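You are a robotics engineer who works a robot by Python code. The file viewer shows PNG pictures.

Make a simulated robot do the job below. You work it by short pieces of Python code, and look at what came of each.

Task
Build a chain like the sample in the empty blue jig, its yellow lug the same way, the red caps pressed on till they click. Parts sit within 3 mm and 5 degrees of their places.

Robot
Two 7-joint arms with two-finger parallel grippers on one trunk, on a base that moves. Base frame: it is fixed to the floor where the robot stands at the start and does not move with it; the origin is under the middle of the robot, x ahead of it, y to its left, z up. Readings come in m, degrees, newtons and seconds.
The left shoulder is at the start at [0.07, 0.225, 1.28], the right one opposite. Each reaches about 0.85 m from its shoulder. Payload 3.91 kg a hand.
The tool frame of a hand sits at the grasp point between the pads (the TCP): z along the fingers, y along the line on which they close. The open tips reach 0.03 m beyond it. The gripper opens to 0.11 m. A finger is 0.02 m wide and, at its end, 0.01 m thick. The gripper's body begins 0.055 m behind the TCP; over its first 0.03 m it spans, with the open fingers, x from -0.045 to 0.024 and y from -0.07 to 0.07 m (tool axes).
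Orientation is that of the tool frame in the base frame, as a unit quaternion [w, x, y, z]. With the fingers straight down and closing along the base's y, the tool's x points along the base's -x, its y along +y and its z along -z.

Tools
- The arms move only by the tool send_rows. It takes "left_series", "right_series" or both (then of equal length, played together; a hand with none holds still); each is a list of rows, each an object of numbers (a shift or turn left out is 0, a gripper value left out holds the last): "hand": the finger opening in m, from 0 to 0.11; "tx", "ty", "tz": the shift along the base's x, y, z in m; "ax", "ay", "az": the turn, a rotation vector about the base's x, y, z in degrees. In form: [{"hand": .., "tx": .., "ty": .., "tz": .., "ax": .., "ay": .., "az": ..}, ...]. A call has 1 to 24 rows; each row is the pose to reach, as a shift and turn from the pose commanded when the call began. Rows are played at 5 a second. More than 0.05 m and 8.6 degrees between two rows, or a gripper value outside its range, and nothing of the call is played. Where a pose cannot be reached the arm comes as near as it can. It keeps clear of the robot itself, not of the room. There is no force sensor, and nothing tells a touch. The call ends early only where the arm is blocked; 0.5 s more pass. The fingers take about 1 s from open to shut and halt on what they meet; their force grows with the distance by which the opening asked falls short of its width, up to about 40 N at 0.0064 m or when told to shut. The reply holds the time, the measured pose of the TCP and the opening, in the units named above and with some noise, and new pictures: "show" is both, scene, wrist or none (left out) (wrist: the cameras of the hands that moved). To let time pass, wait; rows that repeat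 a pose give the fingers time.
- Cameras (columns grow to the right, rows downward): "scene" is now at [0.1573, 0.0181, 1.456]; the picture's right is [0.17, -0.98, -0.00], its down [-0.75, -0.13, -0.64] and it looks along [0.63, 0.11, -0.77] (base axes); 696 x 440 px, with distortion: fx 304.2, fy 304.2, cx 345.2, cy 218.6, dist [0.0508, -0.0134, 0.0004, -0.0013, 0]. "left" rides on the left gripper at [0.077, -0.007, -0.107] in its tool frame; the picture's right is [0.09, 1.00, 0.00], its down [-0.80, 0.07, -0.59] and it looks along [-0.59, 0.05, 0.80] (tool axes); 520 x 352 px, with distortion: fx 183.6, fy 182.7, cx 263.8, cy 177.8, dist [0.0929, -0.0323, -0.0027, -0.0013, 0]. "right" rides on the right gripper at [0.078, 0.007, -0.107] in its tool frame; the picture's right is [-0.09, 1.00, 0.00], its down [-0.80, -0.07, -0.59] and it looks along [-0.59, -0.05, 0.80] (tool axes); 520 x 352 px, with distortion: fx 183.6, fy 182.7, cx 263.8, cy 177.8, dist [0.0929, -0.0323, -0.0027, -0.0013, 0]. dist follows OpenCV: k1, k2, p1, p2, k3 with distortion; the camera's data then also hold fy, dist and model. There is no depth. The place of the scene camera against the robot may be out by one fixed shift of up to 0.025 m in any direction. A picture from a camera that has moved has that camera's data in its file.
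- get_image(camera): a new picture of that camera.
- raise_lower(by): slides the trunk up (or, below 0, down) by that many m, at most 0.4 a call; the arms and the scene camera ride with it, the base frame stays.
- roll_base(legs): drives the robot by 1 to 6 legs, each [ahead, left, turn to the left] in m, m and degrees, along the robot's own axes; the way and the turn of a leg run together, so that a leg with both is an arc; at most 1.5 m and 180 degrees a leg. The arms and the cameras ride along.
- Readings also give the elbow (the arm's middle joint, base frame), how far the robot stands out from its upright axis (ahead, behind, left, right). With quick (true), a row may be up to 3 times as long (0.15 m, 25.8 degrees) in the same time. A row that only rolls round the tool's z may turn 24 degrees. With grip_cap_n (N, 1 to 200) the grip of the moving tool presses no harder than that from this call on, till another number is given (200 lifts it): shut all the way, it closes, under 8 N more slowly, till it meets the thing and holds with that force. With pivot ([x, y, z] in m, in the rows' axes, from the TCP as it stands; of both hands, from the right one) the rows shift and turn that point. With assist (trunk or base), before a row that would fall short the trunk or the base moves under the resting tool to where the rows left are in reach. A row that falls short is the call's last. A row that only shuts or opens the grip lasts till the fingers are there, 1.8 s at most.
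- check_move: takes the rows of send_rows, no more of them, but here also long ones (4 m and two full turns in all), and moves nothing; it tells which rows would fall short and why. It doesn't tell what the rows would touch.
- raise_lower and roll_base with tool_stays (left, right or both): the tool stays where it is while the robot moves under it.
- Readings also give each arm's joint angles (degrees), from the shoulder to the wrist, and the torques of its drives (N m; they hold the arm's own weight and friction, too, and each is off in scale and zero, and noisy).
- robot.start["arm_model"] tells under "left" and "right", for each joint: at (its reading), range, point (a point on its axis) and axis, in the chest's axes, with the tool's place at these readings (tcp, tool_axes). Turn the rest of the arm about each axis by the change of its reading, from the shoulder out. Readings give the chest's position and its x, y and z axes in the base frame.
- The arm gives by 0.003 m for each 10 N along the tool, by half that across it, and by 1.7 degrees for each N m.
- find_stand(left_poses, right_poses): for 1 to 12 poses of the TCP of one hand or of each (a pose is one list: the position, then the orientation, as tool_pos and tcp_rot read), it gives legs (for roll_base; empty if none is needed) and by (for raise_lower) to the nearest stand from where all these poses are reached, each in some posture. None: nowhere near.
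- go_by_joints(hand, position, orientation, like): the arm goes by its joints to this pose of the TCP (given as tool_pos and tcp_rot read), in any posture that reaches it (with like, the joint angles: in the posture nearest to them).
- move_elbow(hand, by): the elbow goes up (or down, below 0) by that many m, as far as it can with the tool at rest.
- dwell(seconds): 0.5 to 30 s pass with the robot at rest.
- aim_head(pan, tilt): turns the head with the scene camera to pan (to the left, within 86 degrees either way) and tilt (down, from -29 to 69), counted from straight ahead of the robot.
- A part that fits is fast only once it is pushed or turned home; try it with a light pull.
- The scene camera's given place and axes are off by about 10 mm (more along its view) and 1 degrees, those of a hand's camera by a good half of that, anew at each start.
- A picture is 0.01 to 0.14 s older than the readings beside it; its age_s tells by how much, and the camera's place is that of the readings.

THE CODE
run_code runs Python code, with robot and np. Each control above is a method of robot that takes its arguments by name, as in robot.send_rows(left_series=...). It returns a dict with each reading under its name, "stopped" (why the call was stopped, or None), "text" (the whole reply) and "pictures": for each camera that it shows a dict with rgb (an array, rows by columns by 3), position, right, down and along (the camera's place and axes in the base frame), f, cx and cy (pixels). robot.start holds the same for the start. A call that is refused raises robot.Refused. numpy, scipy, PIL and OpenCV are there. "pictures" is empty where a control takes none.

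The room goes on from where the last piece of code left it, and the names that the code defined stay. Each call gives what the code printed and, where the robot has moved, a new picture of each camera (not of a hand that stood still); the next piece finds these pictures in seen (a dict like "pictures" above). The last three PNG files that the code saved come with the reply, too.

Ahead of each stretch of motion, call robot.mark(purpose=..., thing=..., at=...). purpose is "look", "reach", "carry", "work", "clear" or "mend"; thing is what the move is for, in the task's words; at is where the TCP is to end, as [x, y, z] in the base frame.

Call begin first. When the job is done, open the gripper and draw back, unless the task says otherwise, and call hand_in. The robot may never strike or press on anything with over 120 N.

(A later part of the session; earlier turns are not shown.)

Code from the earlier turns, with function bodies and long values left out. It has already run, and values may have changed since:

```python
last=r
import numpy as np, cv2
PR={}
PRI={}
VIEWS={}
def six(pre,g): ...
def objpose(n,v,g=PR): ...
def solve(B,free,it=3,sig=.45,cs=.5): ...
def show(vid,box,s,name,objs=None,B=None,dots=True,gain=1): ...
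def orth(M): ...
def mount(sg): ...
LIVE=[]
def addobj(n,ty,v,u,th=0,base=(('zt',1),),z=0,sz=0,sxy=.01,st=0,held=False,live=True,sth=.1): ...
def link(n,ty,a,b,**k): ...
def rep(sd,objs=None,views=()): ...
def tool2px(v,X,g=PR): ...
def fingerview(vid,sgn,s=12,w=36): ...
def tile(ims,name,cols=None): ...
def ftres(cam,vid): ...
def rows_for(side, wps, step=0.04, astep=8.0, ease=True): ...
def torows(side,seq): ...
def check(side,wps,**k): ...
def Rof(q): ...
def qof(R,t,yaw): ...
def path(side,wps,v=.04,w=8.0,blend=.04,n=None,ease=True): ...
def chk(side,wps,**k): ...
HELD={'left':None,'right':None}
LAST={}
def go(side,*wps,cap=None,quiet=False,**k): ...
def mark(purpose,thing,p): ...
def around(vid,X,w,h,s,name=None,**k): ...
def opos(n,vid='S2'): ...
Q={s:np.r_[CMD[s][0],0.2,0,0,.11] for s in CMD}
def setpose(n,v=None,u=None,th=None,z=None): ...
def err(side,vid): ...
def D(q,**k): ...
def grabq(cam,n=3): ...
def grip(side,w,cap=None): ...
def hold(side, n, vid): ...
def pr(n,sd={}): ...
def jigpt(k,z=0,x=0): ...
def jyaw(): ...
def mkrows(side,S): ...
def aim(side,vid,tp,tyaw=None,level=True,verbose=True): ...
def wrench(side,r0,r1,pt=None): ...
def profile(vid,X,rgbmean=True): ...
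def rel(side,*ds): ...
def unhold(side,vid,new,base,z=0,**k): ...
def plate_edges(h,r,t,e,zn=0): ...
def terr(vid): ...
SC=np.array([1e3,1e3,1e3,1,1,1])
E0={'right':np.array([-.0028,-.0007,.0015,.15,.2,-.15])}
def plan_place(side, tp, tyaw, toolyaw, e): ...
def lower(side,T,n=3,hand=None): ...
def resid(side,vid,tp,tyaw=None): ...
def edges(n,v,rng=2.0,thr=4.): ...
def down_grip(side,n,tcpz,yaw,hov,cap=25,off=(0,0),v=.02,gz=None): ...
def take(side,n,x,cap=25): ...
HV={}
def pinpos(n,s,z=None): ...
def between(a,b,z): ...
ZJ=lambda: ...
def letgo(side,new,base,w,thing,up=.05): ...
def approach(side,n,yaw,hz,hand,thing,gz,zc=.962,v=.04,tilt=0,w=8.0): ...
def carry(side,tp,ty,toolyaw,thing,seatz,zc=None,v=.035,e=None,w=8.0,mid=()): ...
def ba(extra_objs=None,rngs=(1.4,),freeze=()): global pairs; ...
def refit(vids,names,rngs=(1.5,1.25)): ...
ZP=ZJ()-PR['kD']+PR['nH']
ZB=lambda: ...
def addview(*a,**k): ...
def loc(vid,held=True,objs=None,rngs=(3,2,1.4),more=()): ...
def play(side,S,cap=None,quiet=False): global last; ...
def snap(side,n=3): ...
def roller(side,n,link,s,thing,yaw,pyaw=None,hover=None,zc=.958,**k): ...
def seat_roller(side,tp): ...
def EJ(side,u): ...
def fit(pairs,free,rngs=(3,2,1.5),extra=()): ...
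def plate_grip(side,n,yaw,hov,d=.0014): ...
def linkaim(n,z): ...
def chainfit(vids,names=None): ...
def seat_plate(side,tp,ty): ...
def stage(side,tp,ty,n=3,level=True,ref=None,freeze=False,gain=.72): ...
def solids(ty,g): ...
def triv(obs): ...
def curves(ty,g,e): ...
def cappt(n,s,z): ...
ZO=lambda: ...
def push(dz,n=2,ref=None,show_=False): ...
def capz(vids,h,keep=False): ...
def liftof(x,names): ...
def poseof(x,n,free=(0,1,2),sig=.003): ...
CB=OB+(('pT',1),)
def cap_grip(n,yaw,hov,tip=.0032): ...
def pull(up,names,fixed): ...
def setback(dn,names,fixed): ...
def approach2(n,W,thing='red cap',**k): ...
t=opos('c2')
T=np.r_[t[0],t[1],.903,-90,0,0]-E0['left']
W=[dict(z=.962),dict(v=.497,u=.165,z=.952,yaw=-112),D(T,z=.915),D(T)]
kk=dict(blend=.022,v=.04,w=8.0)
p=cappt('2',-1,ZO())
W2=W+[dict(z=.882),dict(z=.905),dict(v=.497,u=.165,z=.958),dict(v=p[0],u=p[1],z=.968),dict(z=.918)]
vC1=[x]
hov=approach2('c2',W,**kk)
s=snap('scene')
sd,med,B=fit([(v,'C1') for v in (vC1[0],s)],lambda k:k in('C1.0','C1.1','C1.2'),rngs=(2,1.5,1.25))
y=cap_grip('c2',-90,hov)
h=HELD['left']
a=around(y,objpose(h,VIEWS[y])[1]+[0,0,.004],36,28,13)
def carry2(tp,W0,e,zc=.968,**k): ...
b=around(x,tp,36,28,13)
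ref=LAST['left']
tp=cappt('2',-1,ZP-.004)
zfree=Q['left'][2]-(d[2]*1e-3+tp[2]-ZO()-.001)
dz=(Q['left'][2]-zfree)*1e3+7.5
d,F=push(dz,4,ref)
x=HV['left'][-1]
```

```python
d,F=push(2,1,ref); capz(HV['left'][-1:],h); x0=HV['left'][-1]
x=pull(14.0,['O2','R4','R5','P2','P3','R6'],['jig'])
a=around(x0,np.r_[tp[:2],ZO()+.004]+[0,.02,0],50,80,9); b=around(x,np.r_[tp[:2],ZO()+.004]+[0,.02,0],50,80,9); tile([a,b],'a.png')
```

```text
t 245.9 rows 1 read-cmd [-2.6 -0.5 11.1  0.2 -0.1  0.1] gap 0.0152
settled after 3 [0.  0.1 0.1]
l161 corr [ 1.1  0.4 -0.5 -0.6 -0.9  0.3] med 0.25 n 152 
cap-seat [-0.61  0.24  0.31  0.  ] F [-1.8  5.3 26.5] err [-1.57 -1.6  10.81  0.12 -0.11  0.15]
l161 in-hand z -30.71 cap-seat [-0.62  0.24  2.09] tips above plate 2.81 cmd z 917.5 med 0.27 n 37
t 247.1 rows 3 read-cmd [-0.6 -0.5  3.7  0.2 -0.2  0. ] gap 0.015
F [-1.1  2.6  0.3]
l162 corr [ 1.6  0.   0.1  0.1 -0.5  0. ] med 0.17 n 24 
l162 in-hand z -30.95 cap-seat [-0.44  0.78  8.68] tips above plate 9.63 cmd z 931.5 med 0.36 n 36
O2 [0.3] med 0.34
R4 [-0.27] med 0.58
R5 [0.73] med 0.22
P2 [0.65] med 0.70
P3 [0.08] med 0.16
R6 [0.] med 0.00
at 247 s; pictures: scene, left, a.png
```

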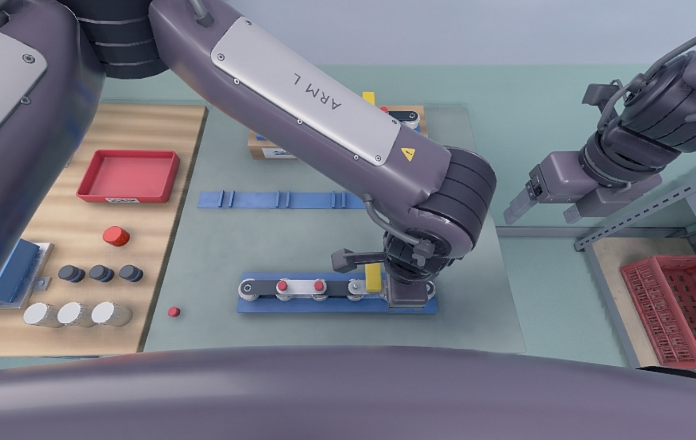

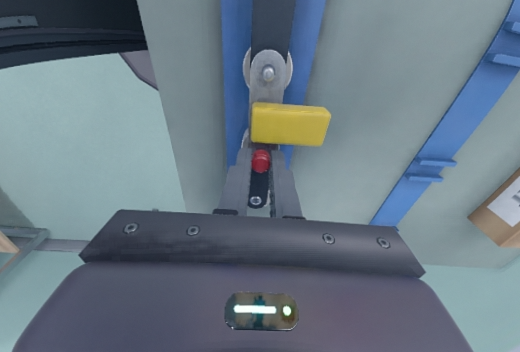

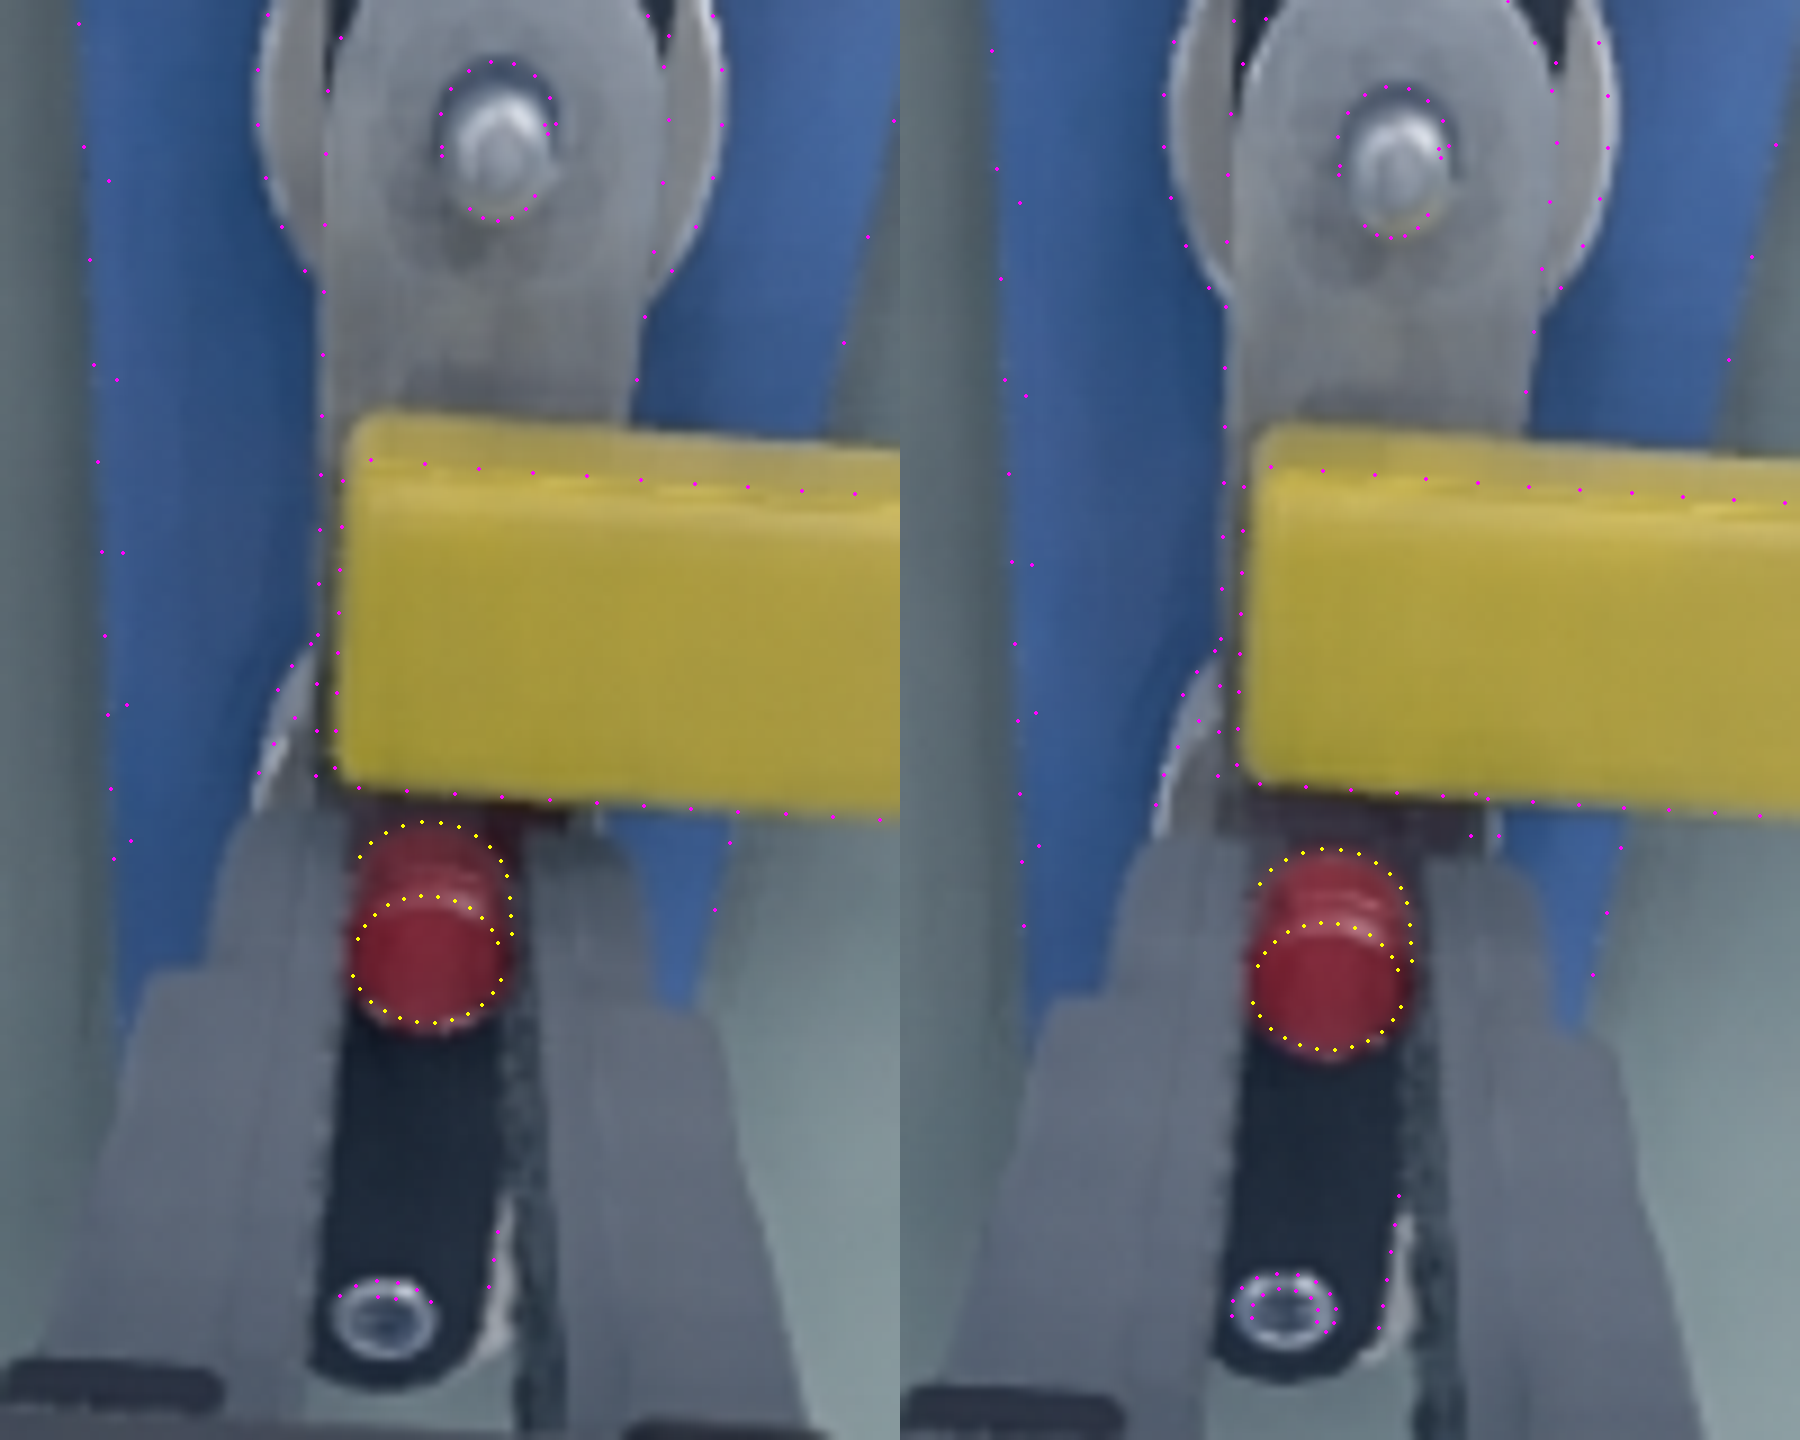

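```python
capz(HV['left'][-2:],h,keep=True); PRI[h+'.2']=(PR[h+'.2'],.0004); HV['left']=HV['left'][-1:]
mark('mend','red cap',np.r_[tp[:2],ZO()-PR[h+'.2']])
play('left',rel('left',(0,0,5.5),(0,0,11)))
x=snap('left'); loc(x,held=False); HV['left'].append(x); tp=cappt('2',-1,ZP+.002); aim('left',x,tp)
chainfit([x],names=['G2','O2','R4','R5','P3','P2']); print(pinpos('G2',-1)*1e3,pinpos('O2',-1)*1e3)
tp=cappt('2',-1,ZP+.002); tp[:2]=.6*pinpos('G2',-1)[:2]+.4*pinpos('O2',-1)[:2]; txy=tp[:2].copy()
a=around(x,np.r_[tp[:2],ZO()+.008],36,36,13,dots=False); b=around(x,np.r_[tp[:2],ZO()+.008],36,36,13); tile([a,b],'a.png')
d,F=stage('left',tp,None,2,freeze=True,gain=.5); ref=LAST['left']
```

```text
l161 in-hand z -30.71 cap-seat [-0.62  0.24  2.09] tips above plate 2.81 cmd z 917.5 med 0.27 n 37
l162 in-hand z -30.95 cap-seat [-0.44  0.78  8.68] tips above plate 9.63 cmd z 931.5 med 0.36 n 36
t 247.7 rows 2 read-cmd [-2.6 -0.3  3.1  0.2 -0.1  0.1] gap 0.015
l163 corr [ 1.7 -1.5 -0.7 -1.1 -2.   1.7] med 0.23 n 208 
part - target: mm [-1.43  0.39  8.76] yaw -0.0 tilt [-0.02 -0.08] | tool-cmd [-2.33 -1.4   3.06  0.21 -0.03  0.06]
chain 0.2 G2(490.1,-106.0,0.3) O2(490.7,-104.8,1.5) R4(489.7,-73.9,0.0) R5(489.8,-135.6,0.0) P3(490.1,-167.6,-0.0) P2(489.6,-42.0,-0.4)
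[ 490.3247 -137.4213  860.5729] [ 491.5624 -136.2609  892.1311]
t 248.6 rows 2 read-cmd [-2.6 -1.   3.4  0.2 -0.3 -0. ] gap 0.015
l164 corr [ 0.5 -0.5 -0.8 -1.1 -0.7  0.7] med 0.22 n 191 
part - target: mm [-0.16 -0.13 -0.04] yaw -0.0 tilt [ 0.15 -0.07] | tool-cmd [-1.65 -1.86  3.07  0.08 -0.21  0.07]
F [ 3.6 -8.5 -3.7]
at 249 s; pictures: scene, a.png
```

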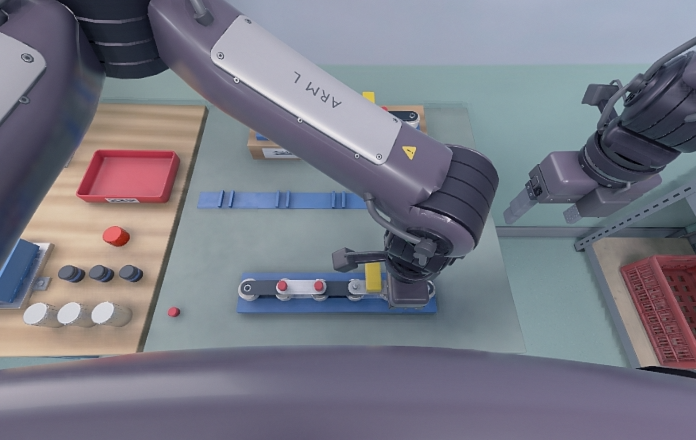

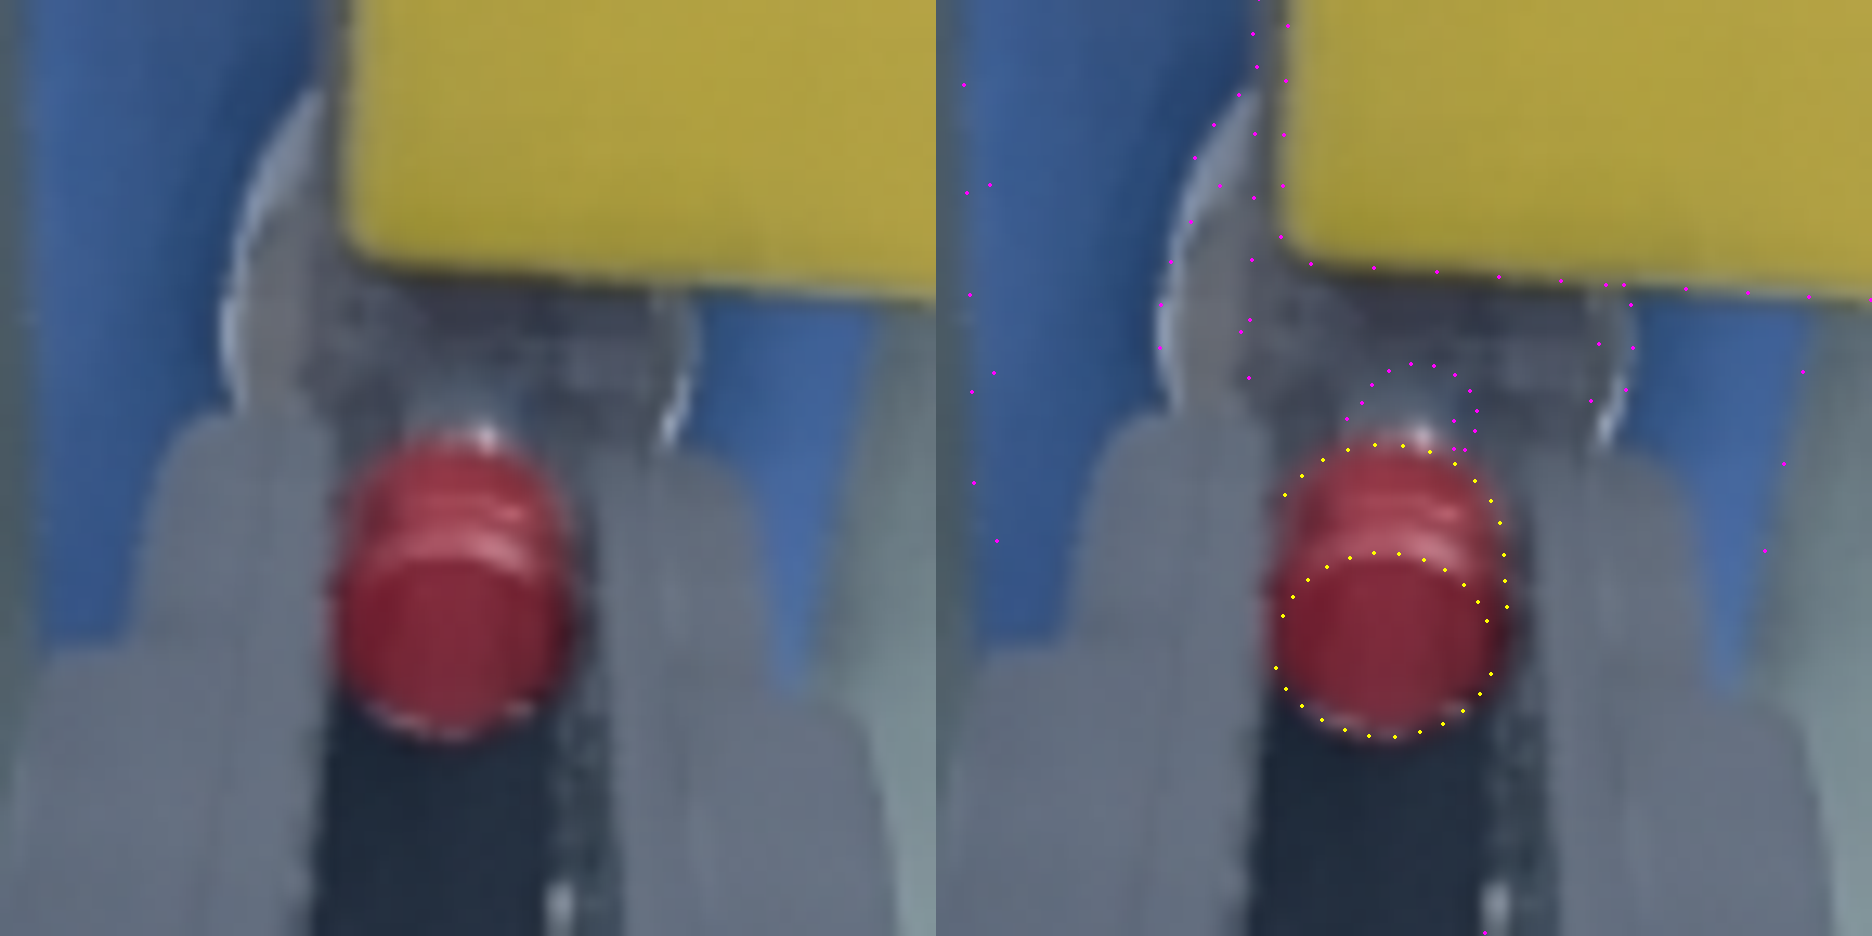

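```python
mark('work','red cap',np.r_[tp[:2],ZO()-PR[h+'.2']])
play('left',rel('left',(0,0,-4),(0,0,-8),(0,0,-12),(0,0,-15.5),(0,0,-18.5))); print('F',wrench('left',ref,last)[0].round(1))
x0=snap('left'); loc(x0,held=False); HV['left'].append(x0); capz([x0],h); print('err',(terr(x0)*SC).round(2))
x=pull(13.5,['O2','R4','R5','P2','P3'],['jig'])
a=around(x0,np.r_[tp[:2],ZO()+.004]+[0,.02,0],50,80,9); b=around(x,np.r_[tp[:2],ZO()+.004]+[0,.02,0],50,80,9); tile([a,b],'a.png')
```

```text
t 249.9 rows 5 read-cmd [-2.6 -1.  11.2  0.2 -0.1  0.1] gap 0.0152
F [-1.5  6.9 27.8]
l165 corr [ 0.9 -1.4 -0.7 -0.5 -0.8 -0.7] med 0.22 n 153 
l165 in-hand z -29.75 cap-seat [-0.65  0.26  1.51] tips above plate 1.26 cmd z 915.2 med 0.38 n 38
err [-2.15 -1.36 11.57  0.2  -0.    0.09]
t 250.8 rows 3 read-cmd [-2.3  0.2  1.3  0.1 -0.  -0.2] gap 0.015
F [-2.1  3.8 -7.4]
l166 corr [ 1.3  0.   0.   0.  -0.4  0.1] med 0.14 n 22 
l166 in-hand z -29.21 cap-seat [-0.27  1.39  4.6 ] tips above plate 3.81 cmd z 928.7 med 0.24 n 37
O2 [0.5] med 0.26
R4 [1.62] med 0.62
R5 [0.56] med 0.18
P2 [3.06] med 0.69
P3 [1.83] med 0.07
at 251 s; pictures: scene, left, a.png
```

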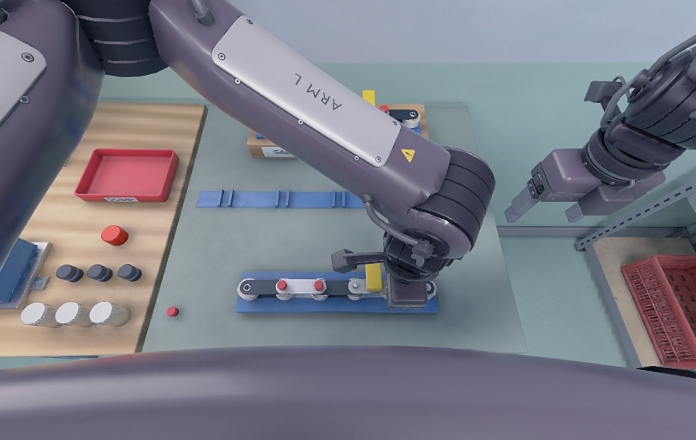

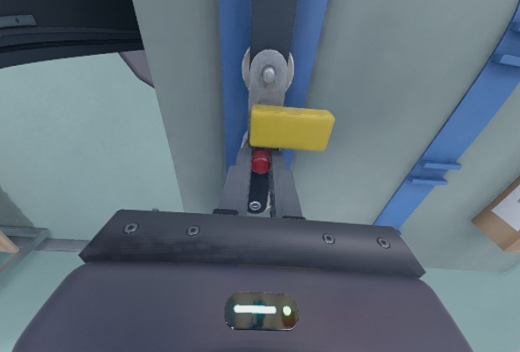

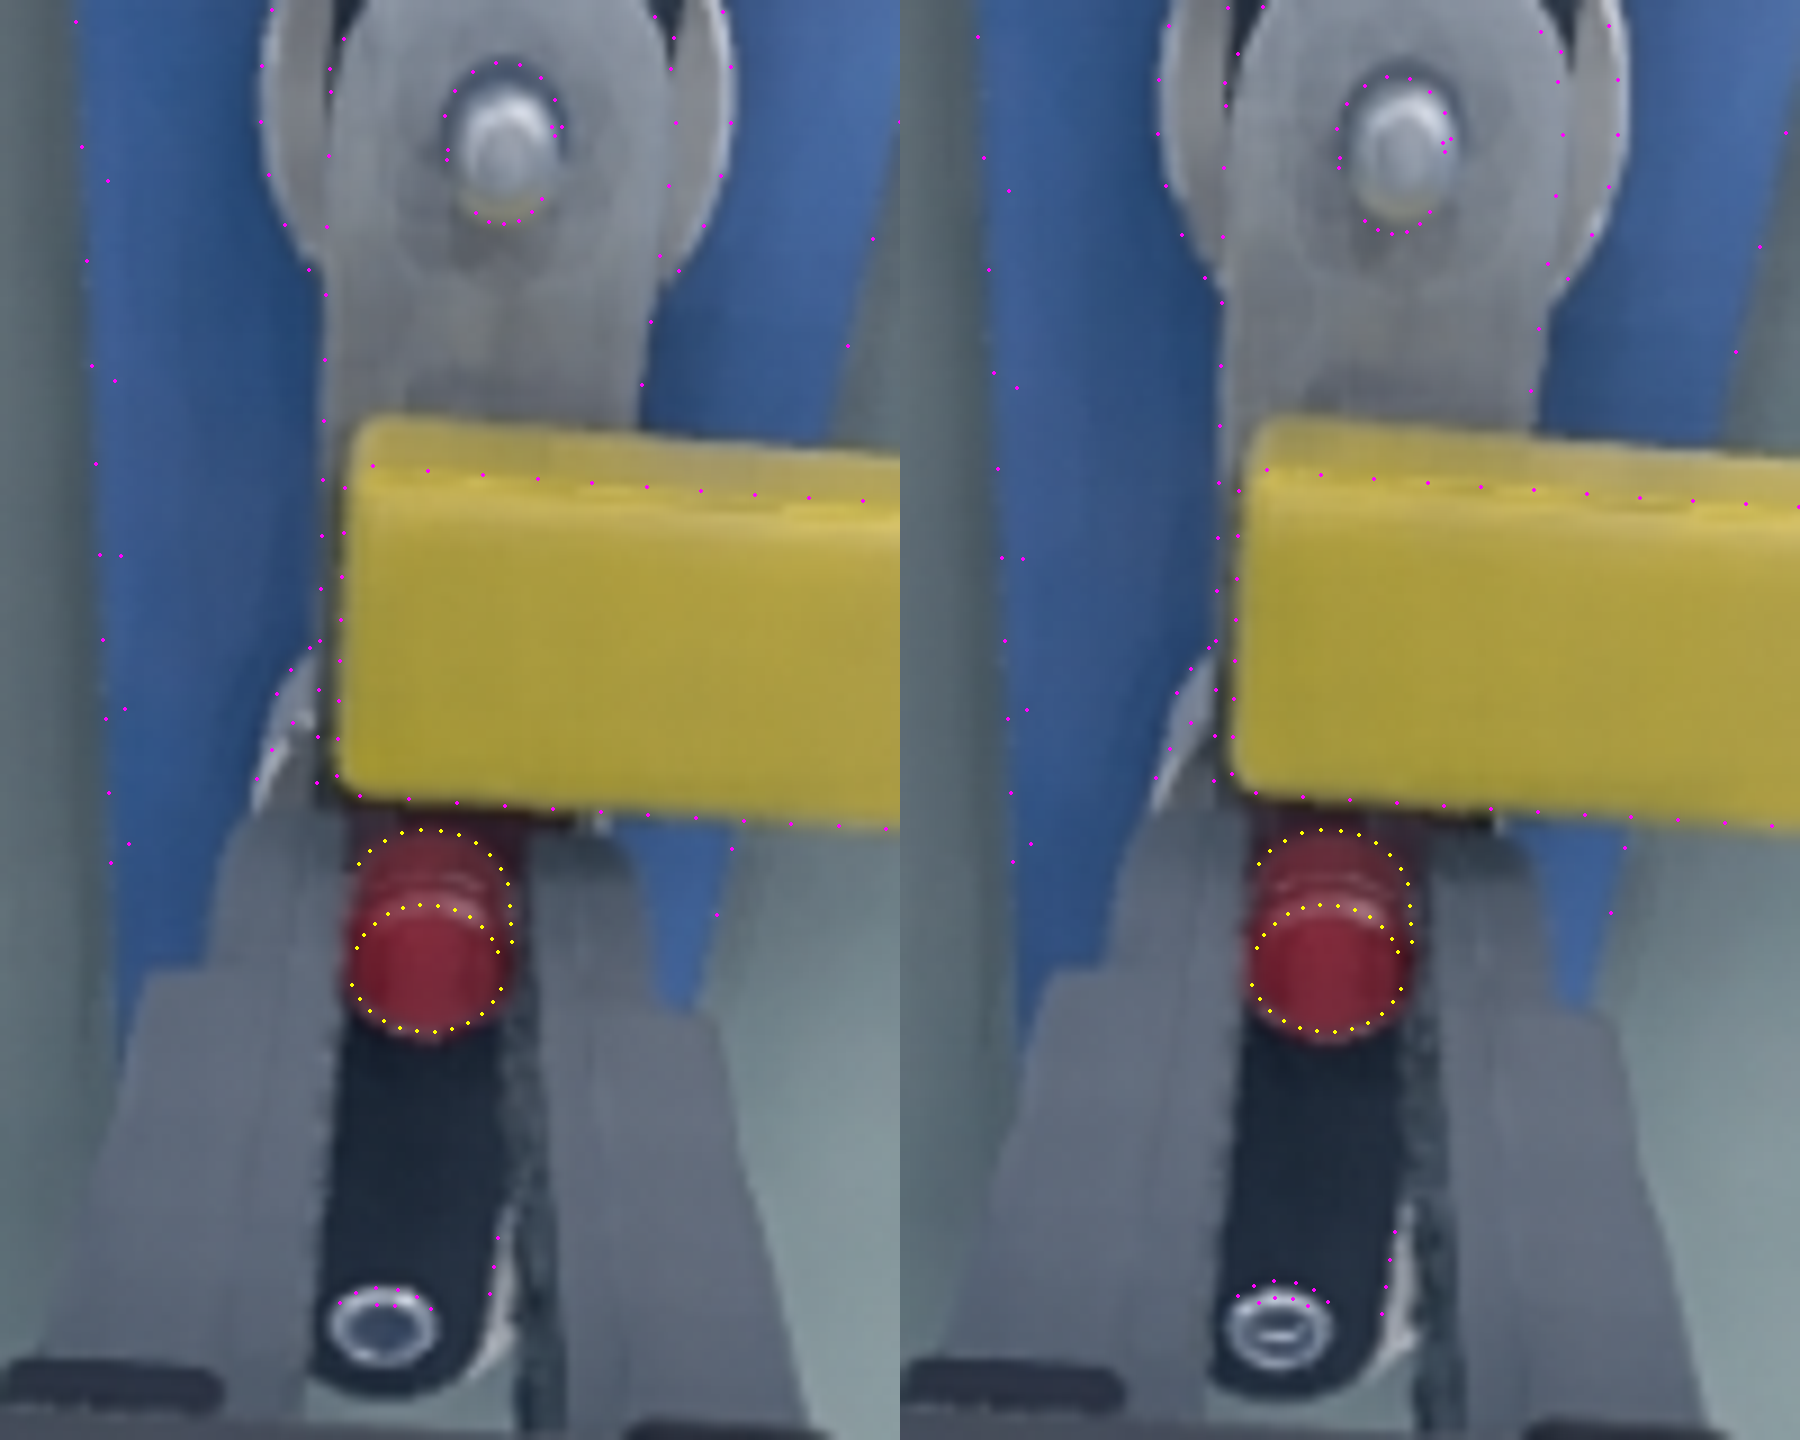

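```python
import cv2
def shift(v0,v1,box):
    def g(v):
        im=VIEWS[v]['img']; im=np.asarray(im,np.float32); return im[...,:3].mean(2) if im.ndim==3 else im
    A,B=g(v0),g(v1); x0_,y0,x1,y1=box
    W=np.array([[1,0,x0_],[0,1,y0]],np.float32)
    cc,W=cv2.findTransformECC(A[y0:y1,x0_:x1].copy(),B,W,cv2.MOTION_TRANSLATION,(3,100,1e-6),None,3)
    return np.round([W[0,2]-x0_,W[1,2]-y0,cc],2)
for pair in (('l161','l162'),('l165','l166')):
    print(pair,'lug far end',shift(*pair,(305,100,342,156)),'plate end',shift(*pair,(245,42,295,95)),'bush',shift(*pair,(249,194,264,214)),'rack',shift(*pair,(405,150,470,195)),'rack2',shift(*pair,(470,15,515,75)))
```

```text
('l161', 'l162') lug far end [-2.59 -2.16  0.98] plate end [-0.17  0.29  0.93] bush [ 0.07 -3.81  0.96] rack [-3.99 -2.96  0.99] rack2 [-7.06 -0.91  1.  ]
('l165', 'l166') lug far end [-0.35  0.21  0.99] plate end [-0.25  0.36  0.98] bush [-0.39  0.29  0.93] rack [-1.44 -0.59  0.99] rack2 [-2.59  0.17  0.99]
at 251 s; pictures: none, as the robot has not moved
```

```python
x=setback(6,['O2','R4','R5','P2','P3'],['jig'])
print('lug',shift('l165',x,(305,100,342,156)),'bush',shift('l165',x,(249,194,264,214)),'rack2',shift('l165',x,(470,15,515,75)))
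t=opos('c1'); T=np.r_[t[0],t[1],.903,-90,0,0]-np.array([-.002,-.0025,.0017,0,0,0])
W=[dict(z=.966),dict(v=.497,u=.175,z=.952),D(T,z=.915),D(T)]
kk=dict(blend=.02,v=.045,w=8.0)
print(chk('left',W,**kk))
```

```text
t 251.3 rows 2 read-cmd [-2.2 -0.4  3.9  0.1 -0.3 -0. ] gap 0.015
F [-2.1  5.4 10.1]
l167 corr [ 2.2  0.   0.6  0.3 -0.6 -0.4] med 0.16 n 22 
l167 in-hand z -29.23 cap-seat [-0.31 -0.14  1.91] tips above plate 1.13 cmd z 922.7 med 0.24 n 36
O2 [0.91] med 0.43
R4 [1.15] med 0.41
R5 [1.88] med 0.28
P2 [-0.38] med 0.57
P3 [0.36] med 0.08
lug [0.09 0.02 0.99] bush [-0.42  0.08  0.96] rack2 [ 0.05 -0.03  1.  ]
every row is in reach
at 251 s; pictures: scene
```

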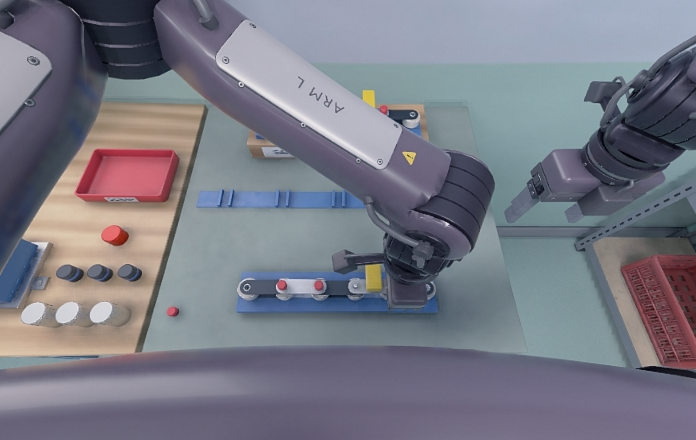

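```python
x=letgo('left','C4',CB,.032,'red cap'); loc(x,objs=[n for n in LIVE if n!='C4']); vC4=[x]
hov=approach2('c1',W,**kk); print('err',(terr(hov)*SC).round(2),last['left_joint angles'])
s=snap('scene'); loc(s,objs=[n for n in LIVE if n not in('C4','c1')]); vC4.append(s)
PRI['C4.2']=(0,.005)
sd,med,B=fit([(v,'C4') for v in vC4],lambda k:k in('C4.0','C4.1','C4.2'),rngs=(2,1.5,1.25)); pr('C4',sd); PRI['C4.2']=(PR['C4.2'],.0005)
chainfit(vC4)
a=around(hov,opos('c1')+[0,0,.005],40,30,8); b=show(s,(230,250,450,320),8,None,dots=False); tile([a,b],'a.png',cols=1)
```

```text
t 252.3 rows 1 read-cmd [-2.6  0.   2.   0.1 -0.3 -0. ] gap 0.0317
l168 corr [ 0.9  0.7 -0.5 -0.6 -0.6  2.1] med 0.28 n 181 
t 255.2 rows 12 read-cmd [-0.5 -0.4  0.5  0.1 -0.3 -0.2] gap 0.0317
l169 corr [0. 0. 0. 0. 0. 0.] med 0 n 0 
c1 moved by [-1.04  1.29  0.    0.    0.    0.  ] med 0.21 pts 41
err [-1.63  0.66  0.38 -0.04 -0.07 -0.18] [96.4, 87.5, -129.5, 140.3, -67.3, -24.7, 47.5]
s170 corr [ 0.   0.  -0.4  0.1  0.2  1.2] med 0.18 n 725 
C4 [ 490.23 -135.61    2.73] [0. 0. 0.] sd [0.12 0.39 0.64]
chain 0.2 G1(489.8,21.6,-0.4) G2(490.3,-106.0,0.2) B1(490.2,-168.0,0.3) B2(489.6,-42.2,-0.0) B3(490.0,84.3,0.8) R1(490.0,115.0,0.0) R2(489.7,52.7,0.0) R3(489.3,-10.6,0.0) R4(489.9,-74.0,0.0) R5(490.0,-135.6,0.0) R6(489.9,-198.6,0.0) P3(490.1,-167.7,-0.3) P1(490.7,84.1,1.0) P2(489.7,-42.0,-0.2) O1(490.4,21.0,-0.6) O2(490.6,-104.9,1.1)
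at 255 s; pictures: scene, left, a.png
```

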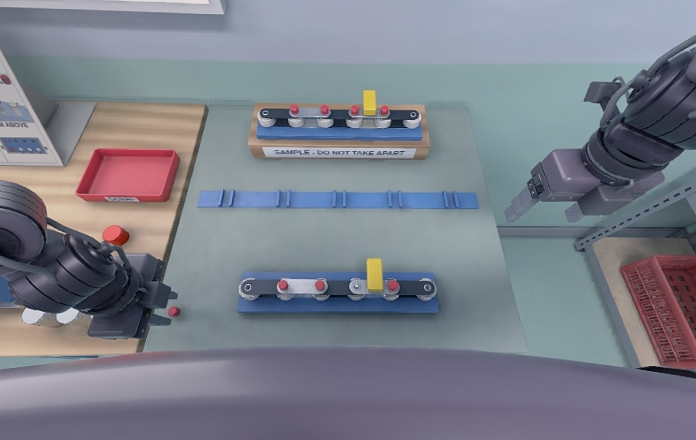

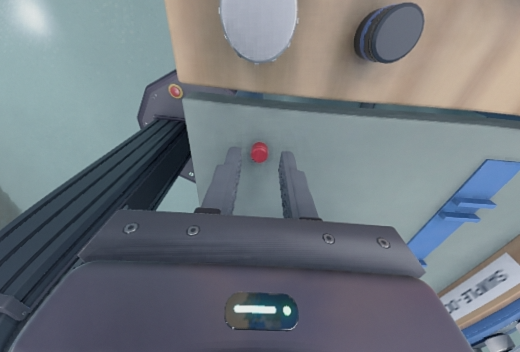

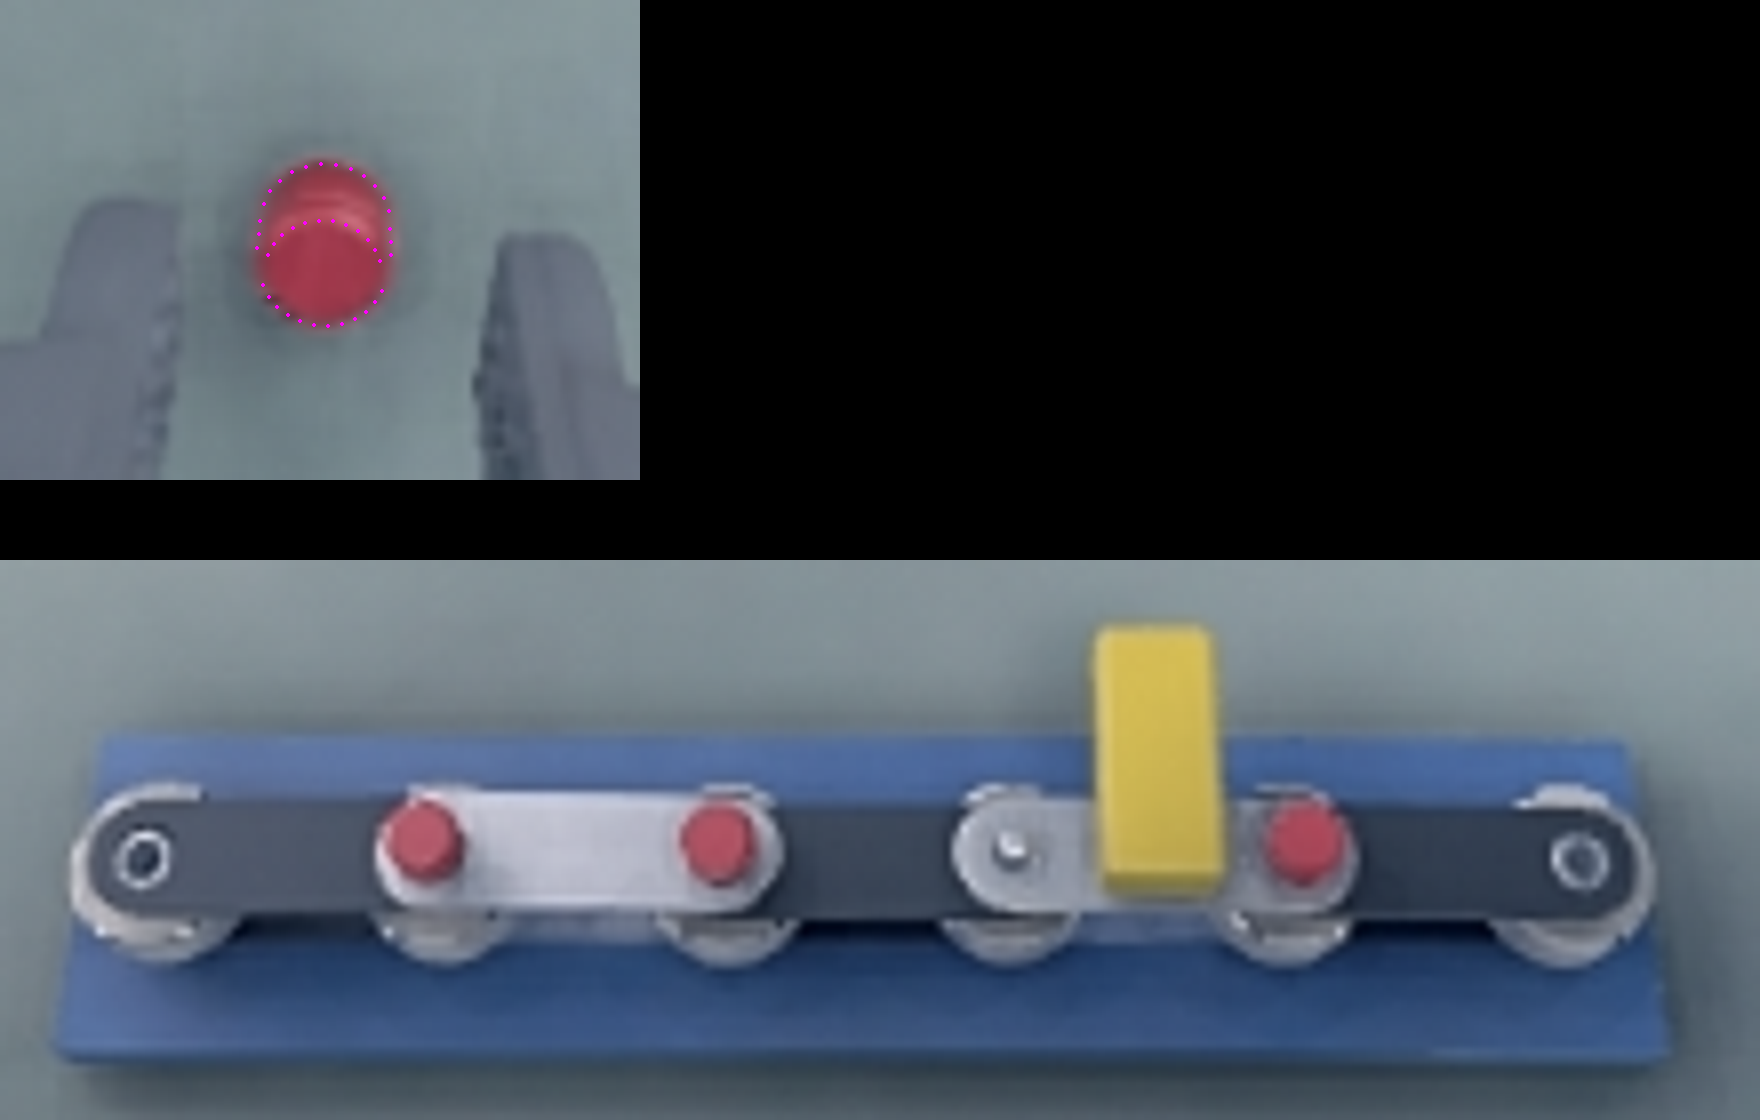

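```python
PR['c1.0']+=.00104; PR['c1.1']-=.00129
loc(hov,objs=['c1']); print('err',(terr(hov)*SC).round(2))
y=cap_grip('c1',-90,hov,tip=.0035); h=HELD['left']
a=around(y,objpose(h,VIEWS[y])[1]+[0,0,.004],36,28,13)
assert .0135<last['left_finger_gap']<.017
tp=cappt('2',1,ZP+.008)
x=carry2(tp,[dict(z=.912),dict(v=.497,u=.175,z=.955)],np.array([-.0017,-.0014,.0026,0,0,0]),zc=.968,blend=.018,v=.04,w=8.0)
chainfit([x],names=['G2','O2','R3','R4','P2','O1']); print(pinpos('G2',1)*1e3,pinpos('O2',1)*1e3)
b=around(x,tp,36,28,13); tile([a,b],'a.png'); show(x,(0,0,520,352),3,'b.png')
```

```text
l169 corr [ 1.  -1.   0.4 -0.4 -0.2  0. ] med 0.18 n 41 
err [-0.63 -0.39  0.75 -0.04 -0.05 -0.17]
t 256.7 rows 3 read-cmd [-1.1 -0.9  1.7  0.  -0.4 -0.3] gap 0.0317
l171 corr [ 2.  -1.   0.  -0.3 -0.2 -0. ] med 0.27 n 40 
err [-1.04 -2.26  2.04 -0.02 -0.16 -0.31] tips above table 3.97 tool-cap [ 0.54 -1.55]
t 257.5 rows 1 read-cmd [-0.5 -0.7  2.3  0.  -0.4 -0.4] gap 0.0146
hc1 [ -1.51  -0.45 -33.97] [ 0.15 -0.07  0.  ] sd [0. 0. 0.]
l172 corr [-0.  0.  0. -0. -0. -0.] med 0.26 n 36 hc1 [ -2.01  -0.37 -33.94] [ 0.16 -0.05  0.  ] sd [0.25 0.12 0.38]
t 260.2 rows 11 read-cmd [-2.1  0.   3.3  0.1  0.1  0.2] gap 0.0145
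l173 corr [ 0.8 -1.1 -0.4  0.3 -0.5  1.6] med 0.25 n 225 hc1 [ -2.    -0.28 -33.88] [ 0.16 -0.04  0.  ] sd [0.23 0.1  0.37]
part - target: mm [0.77 0.3  0.28] yaw -0.0 tilt [-0.2  -0.21] | tool-cmd [-1.13 -0.96  2.83  0.19  0.21  0.21]
chain 0.2 G2(490.3,-106.0,0.2) O2(490.5,-104.8,0.5) R3(489.4,-10.7,0.0) R4(490.0,-73.8,0.0) P2(489.7,-42.0,0.1) O1(490.4,20.8,-0.4)
[490.178  -74.5658 860.5729] [490.2074 -73.384  892.1311]
at 260 s; pictures: scene, left, a.png, b.png
```

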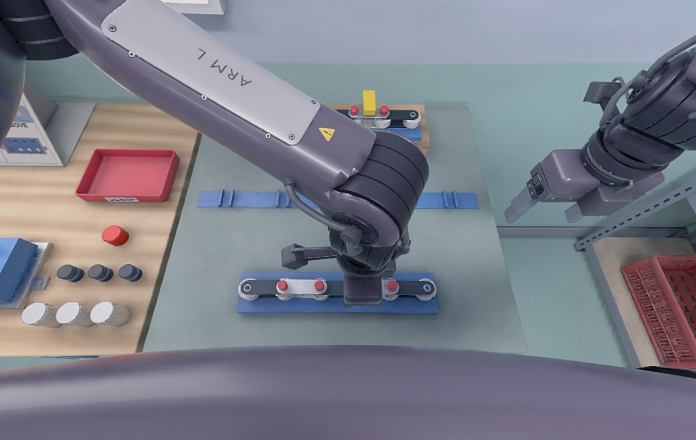

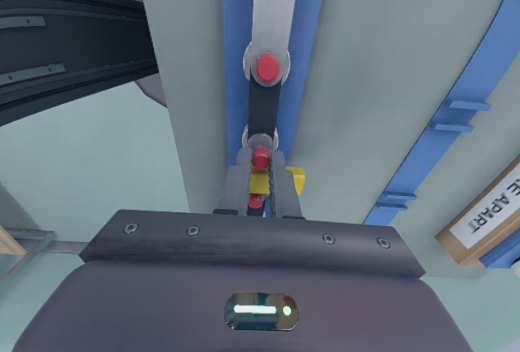

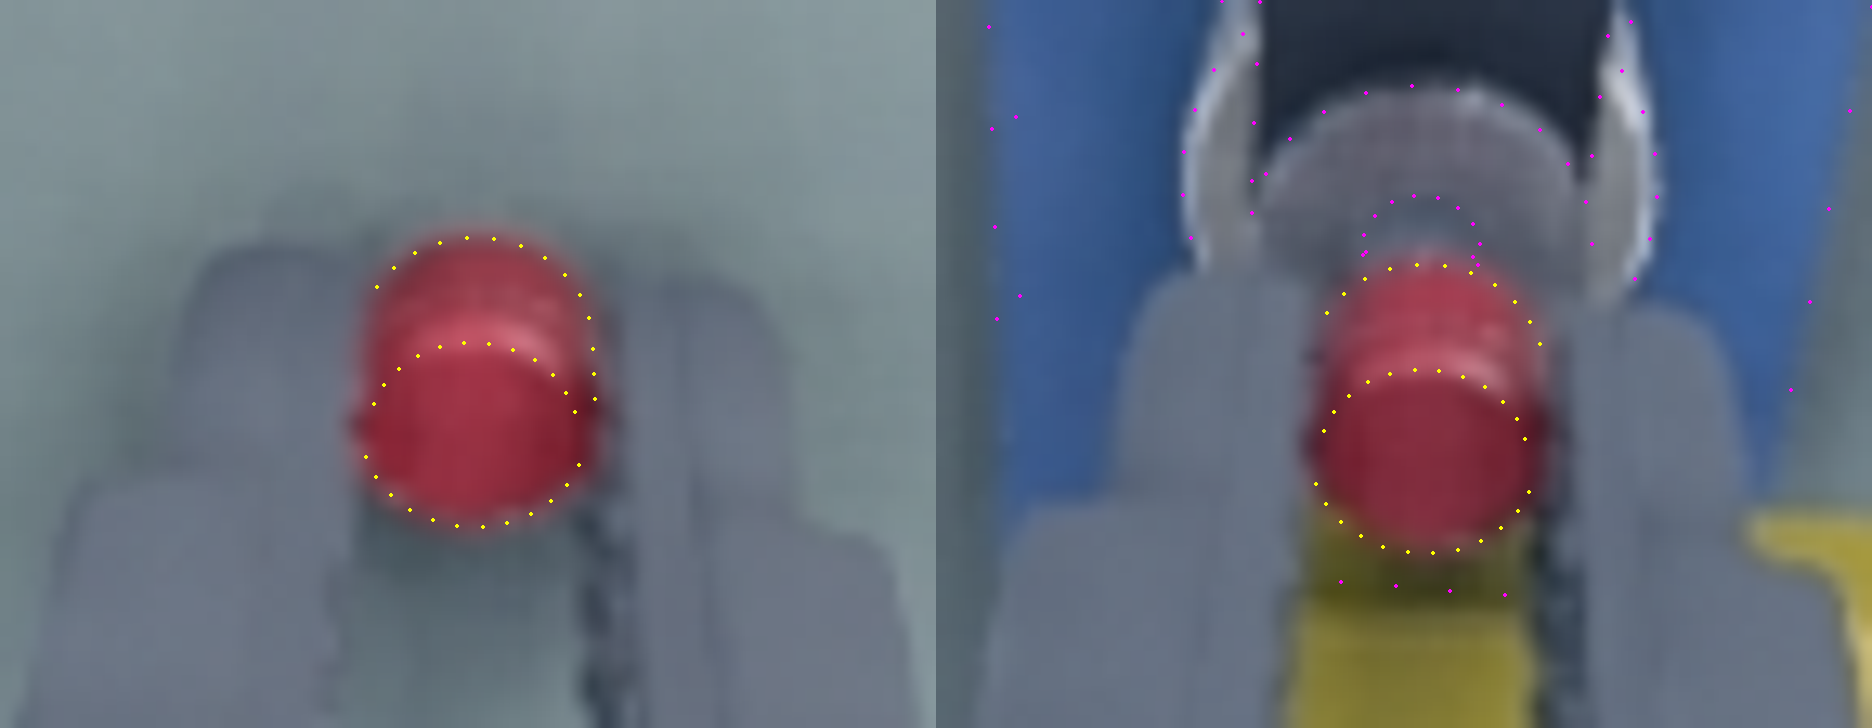

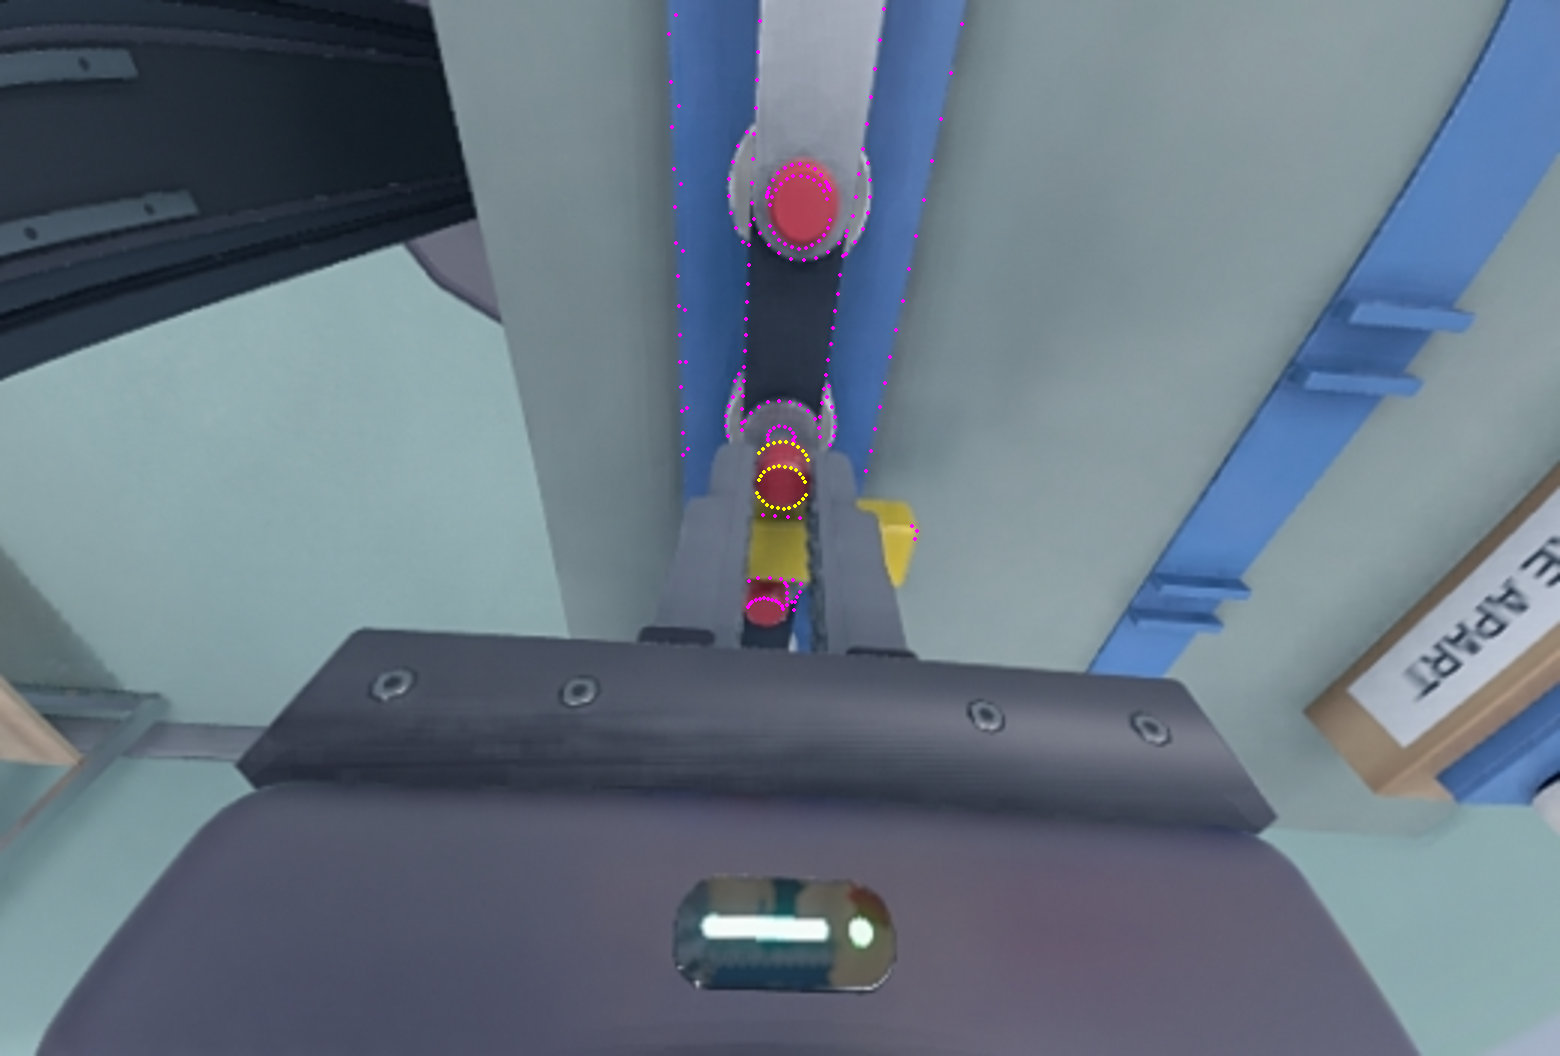

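```python
tp=cappt('2',1,ZP+.002)
d,F=stage('left',tp,None,2,freeze=True); ref=LAST['left']
assert np.hypot(*d[:2])<.9
tp=cappt('2',1,ZP-.004); d,F=stage('left',tp,None,2,ref=ref,freeze=True,gain=.5)
assert d[2]<2.0 and F[2]<8
mark('work','red cap',np.r_[tp[:2],ZO()-PR[h+'.2']])
zfree=Q['left'][2]-(d[2]*1e-3+tp[2]-ZO()-.001); dz=(Q['left'][2]-zfree)*1e3+9.2
d,F=push(dz,4,ref); x0=HV['left'][-1]; capz([x0],h)
x=pull(13.5,['O2','R4','R3','P2','C2'],['jig'])
print('plate end',shift(x0,x,(243,128,280,148)),'cap2',shift(x0,x,(245,48,295,92)),'lug',shift(x0,x,(288,166,312,200)),'rack2',shift(x0,x,(440,85,505,140)))
a=around(x0,np.r_[tp[:2],ZO()+.004]+[0,.01,0],55,80,9); b=around(x,np.r_[tp[:2],ZO()+.004]+[0,.01,0],55,80,9); tile([a,b],'a.png')
```

```text
t 261.5 rows 2 read-cmd [-2.8 -1.2  2.6  0.2 -0.4 -0.2] gap 0.0145
l174 corr [ 1.1  0.2 -0.7  0.8 -1.1  1.6] med 0.22 n 177 
part - target: mm [-0.54 -0.4  -0.68] yaw -0.0 tilt [0.51 0.37] | tool-cmd [-1.56 -1.84  2.05  0.19 -0.36 -0.23]
F [-0.6 -2.9 -0.9]
t 262.3 rows 2 read-cmd [-1.3  0.4  3.7  0.2 -0.2  0.1] gap 0.0145
l175 corr [ 1.2 -1.2 -0.2  0.  -0.7  0.3] med 0.21 n 160 
part - target: mm [0.2  0.27 0.37] yaw -0.0 tilt [ 0.07 -0.11] | tool-cmd [-1.27 -1.27  2.42  0.18 -0.18  0.07]
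F [-0.2  1.1  2.3]
t 263.4 rows 4 read-cmd [-2.2 -0.6 12.6  0.1 -0.3  0.2] gap 0.0152
l176 corr [ 1.4  1.  -1.1  0.7 -1.2 -0. ] med 0.26 n 151 
cap-seat [-0.36  0.17  0.3   0.  ] F [-0.8  5.5 27.6] err [-1.92 -1.31 10.93 -0.02 -0.09  0.22]
l176 in-hand z -32.71 cap-seat [-0.36  0.17  1.47] tips above plate 4.18 cmd z 918.7 med 0.27 n 36
t 264.3 rows 3 read-cmd [-2.  -0.3  2.7  0.2 -0.2  0.1] gap 0.0147
F [ 0.4 -0.7  0.5]
l177 corr [ 1.7  0.   0.2  0.2 -0.5 -0.1] med 0.11 n 29 
l177 in-hand z -32.36 cap-seat [0.61 1.7  7.46] tips above plate 9.82 cmd z 932.2 med 0.39 n 37
O2 [-0.5] med 0.25
R4 [-0.98] med 0.50
R3 [0.14] med 0.50
P2 [3.76] med 0.57
C2 [3.75] med 0.70
plate end [-0.08 -2.36  0.93] cap2 [-1.13 -1.37  0.9 ] lug [-0.96 -3.03  0.98] rack2 [-5.32 -0.62  0.99]
at 264 s; pictures: scene, left, a.png
```

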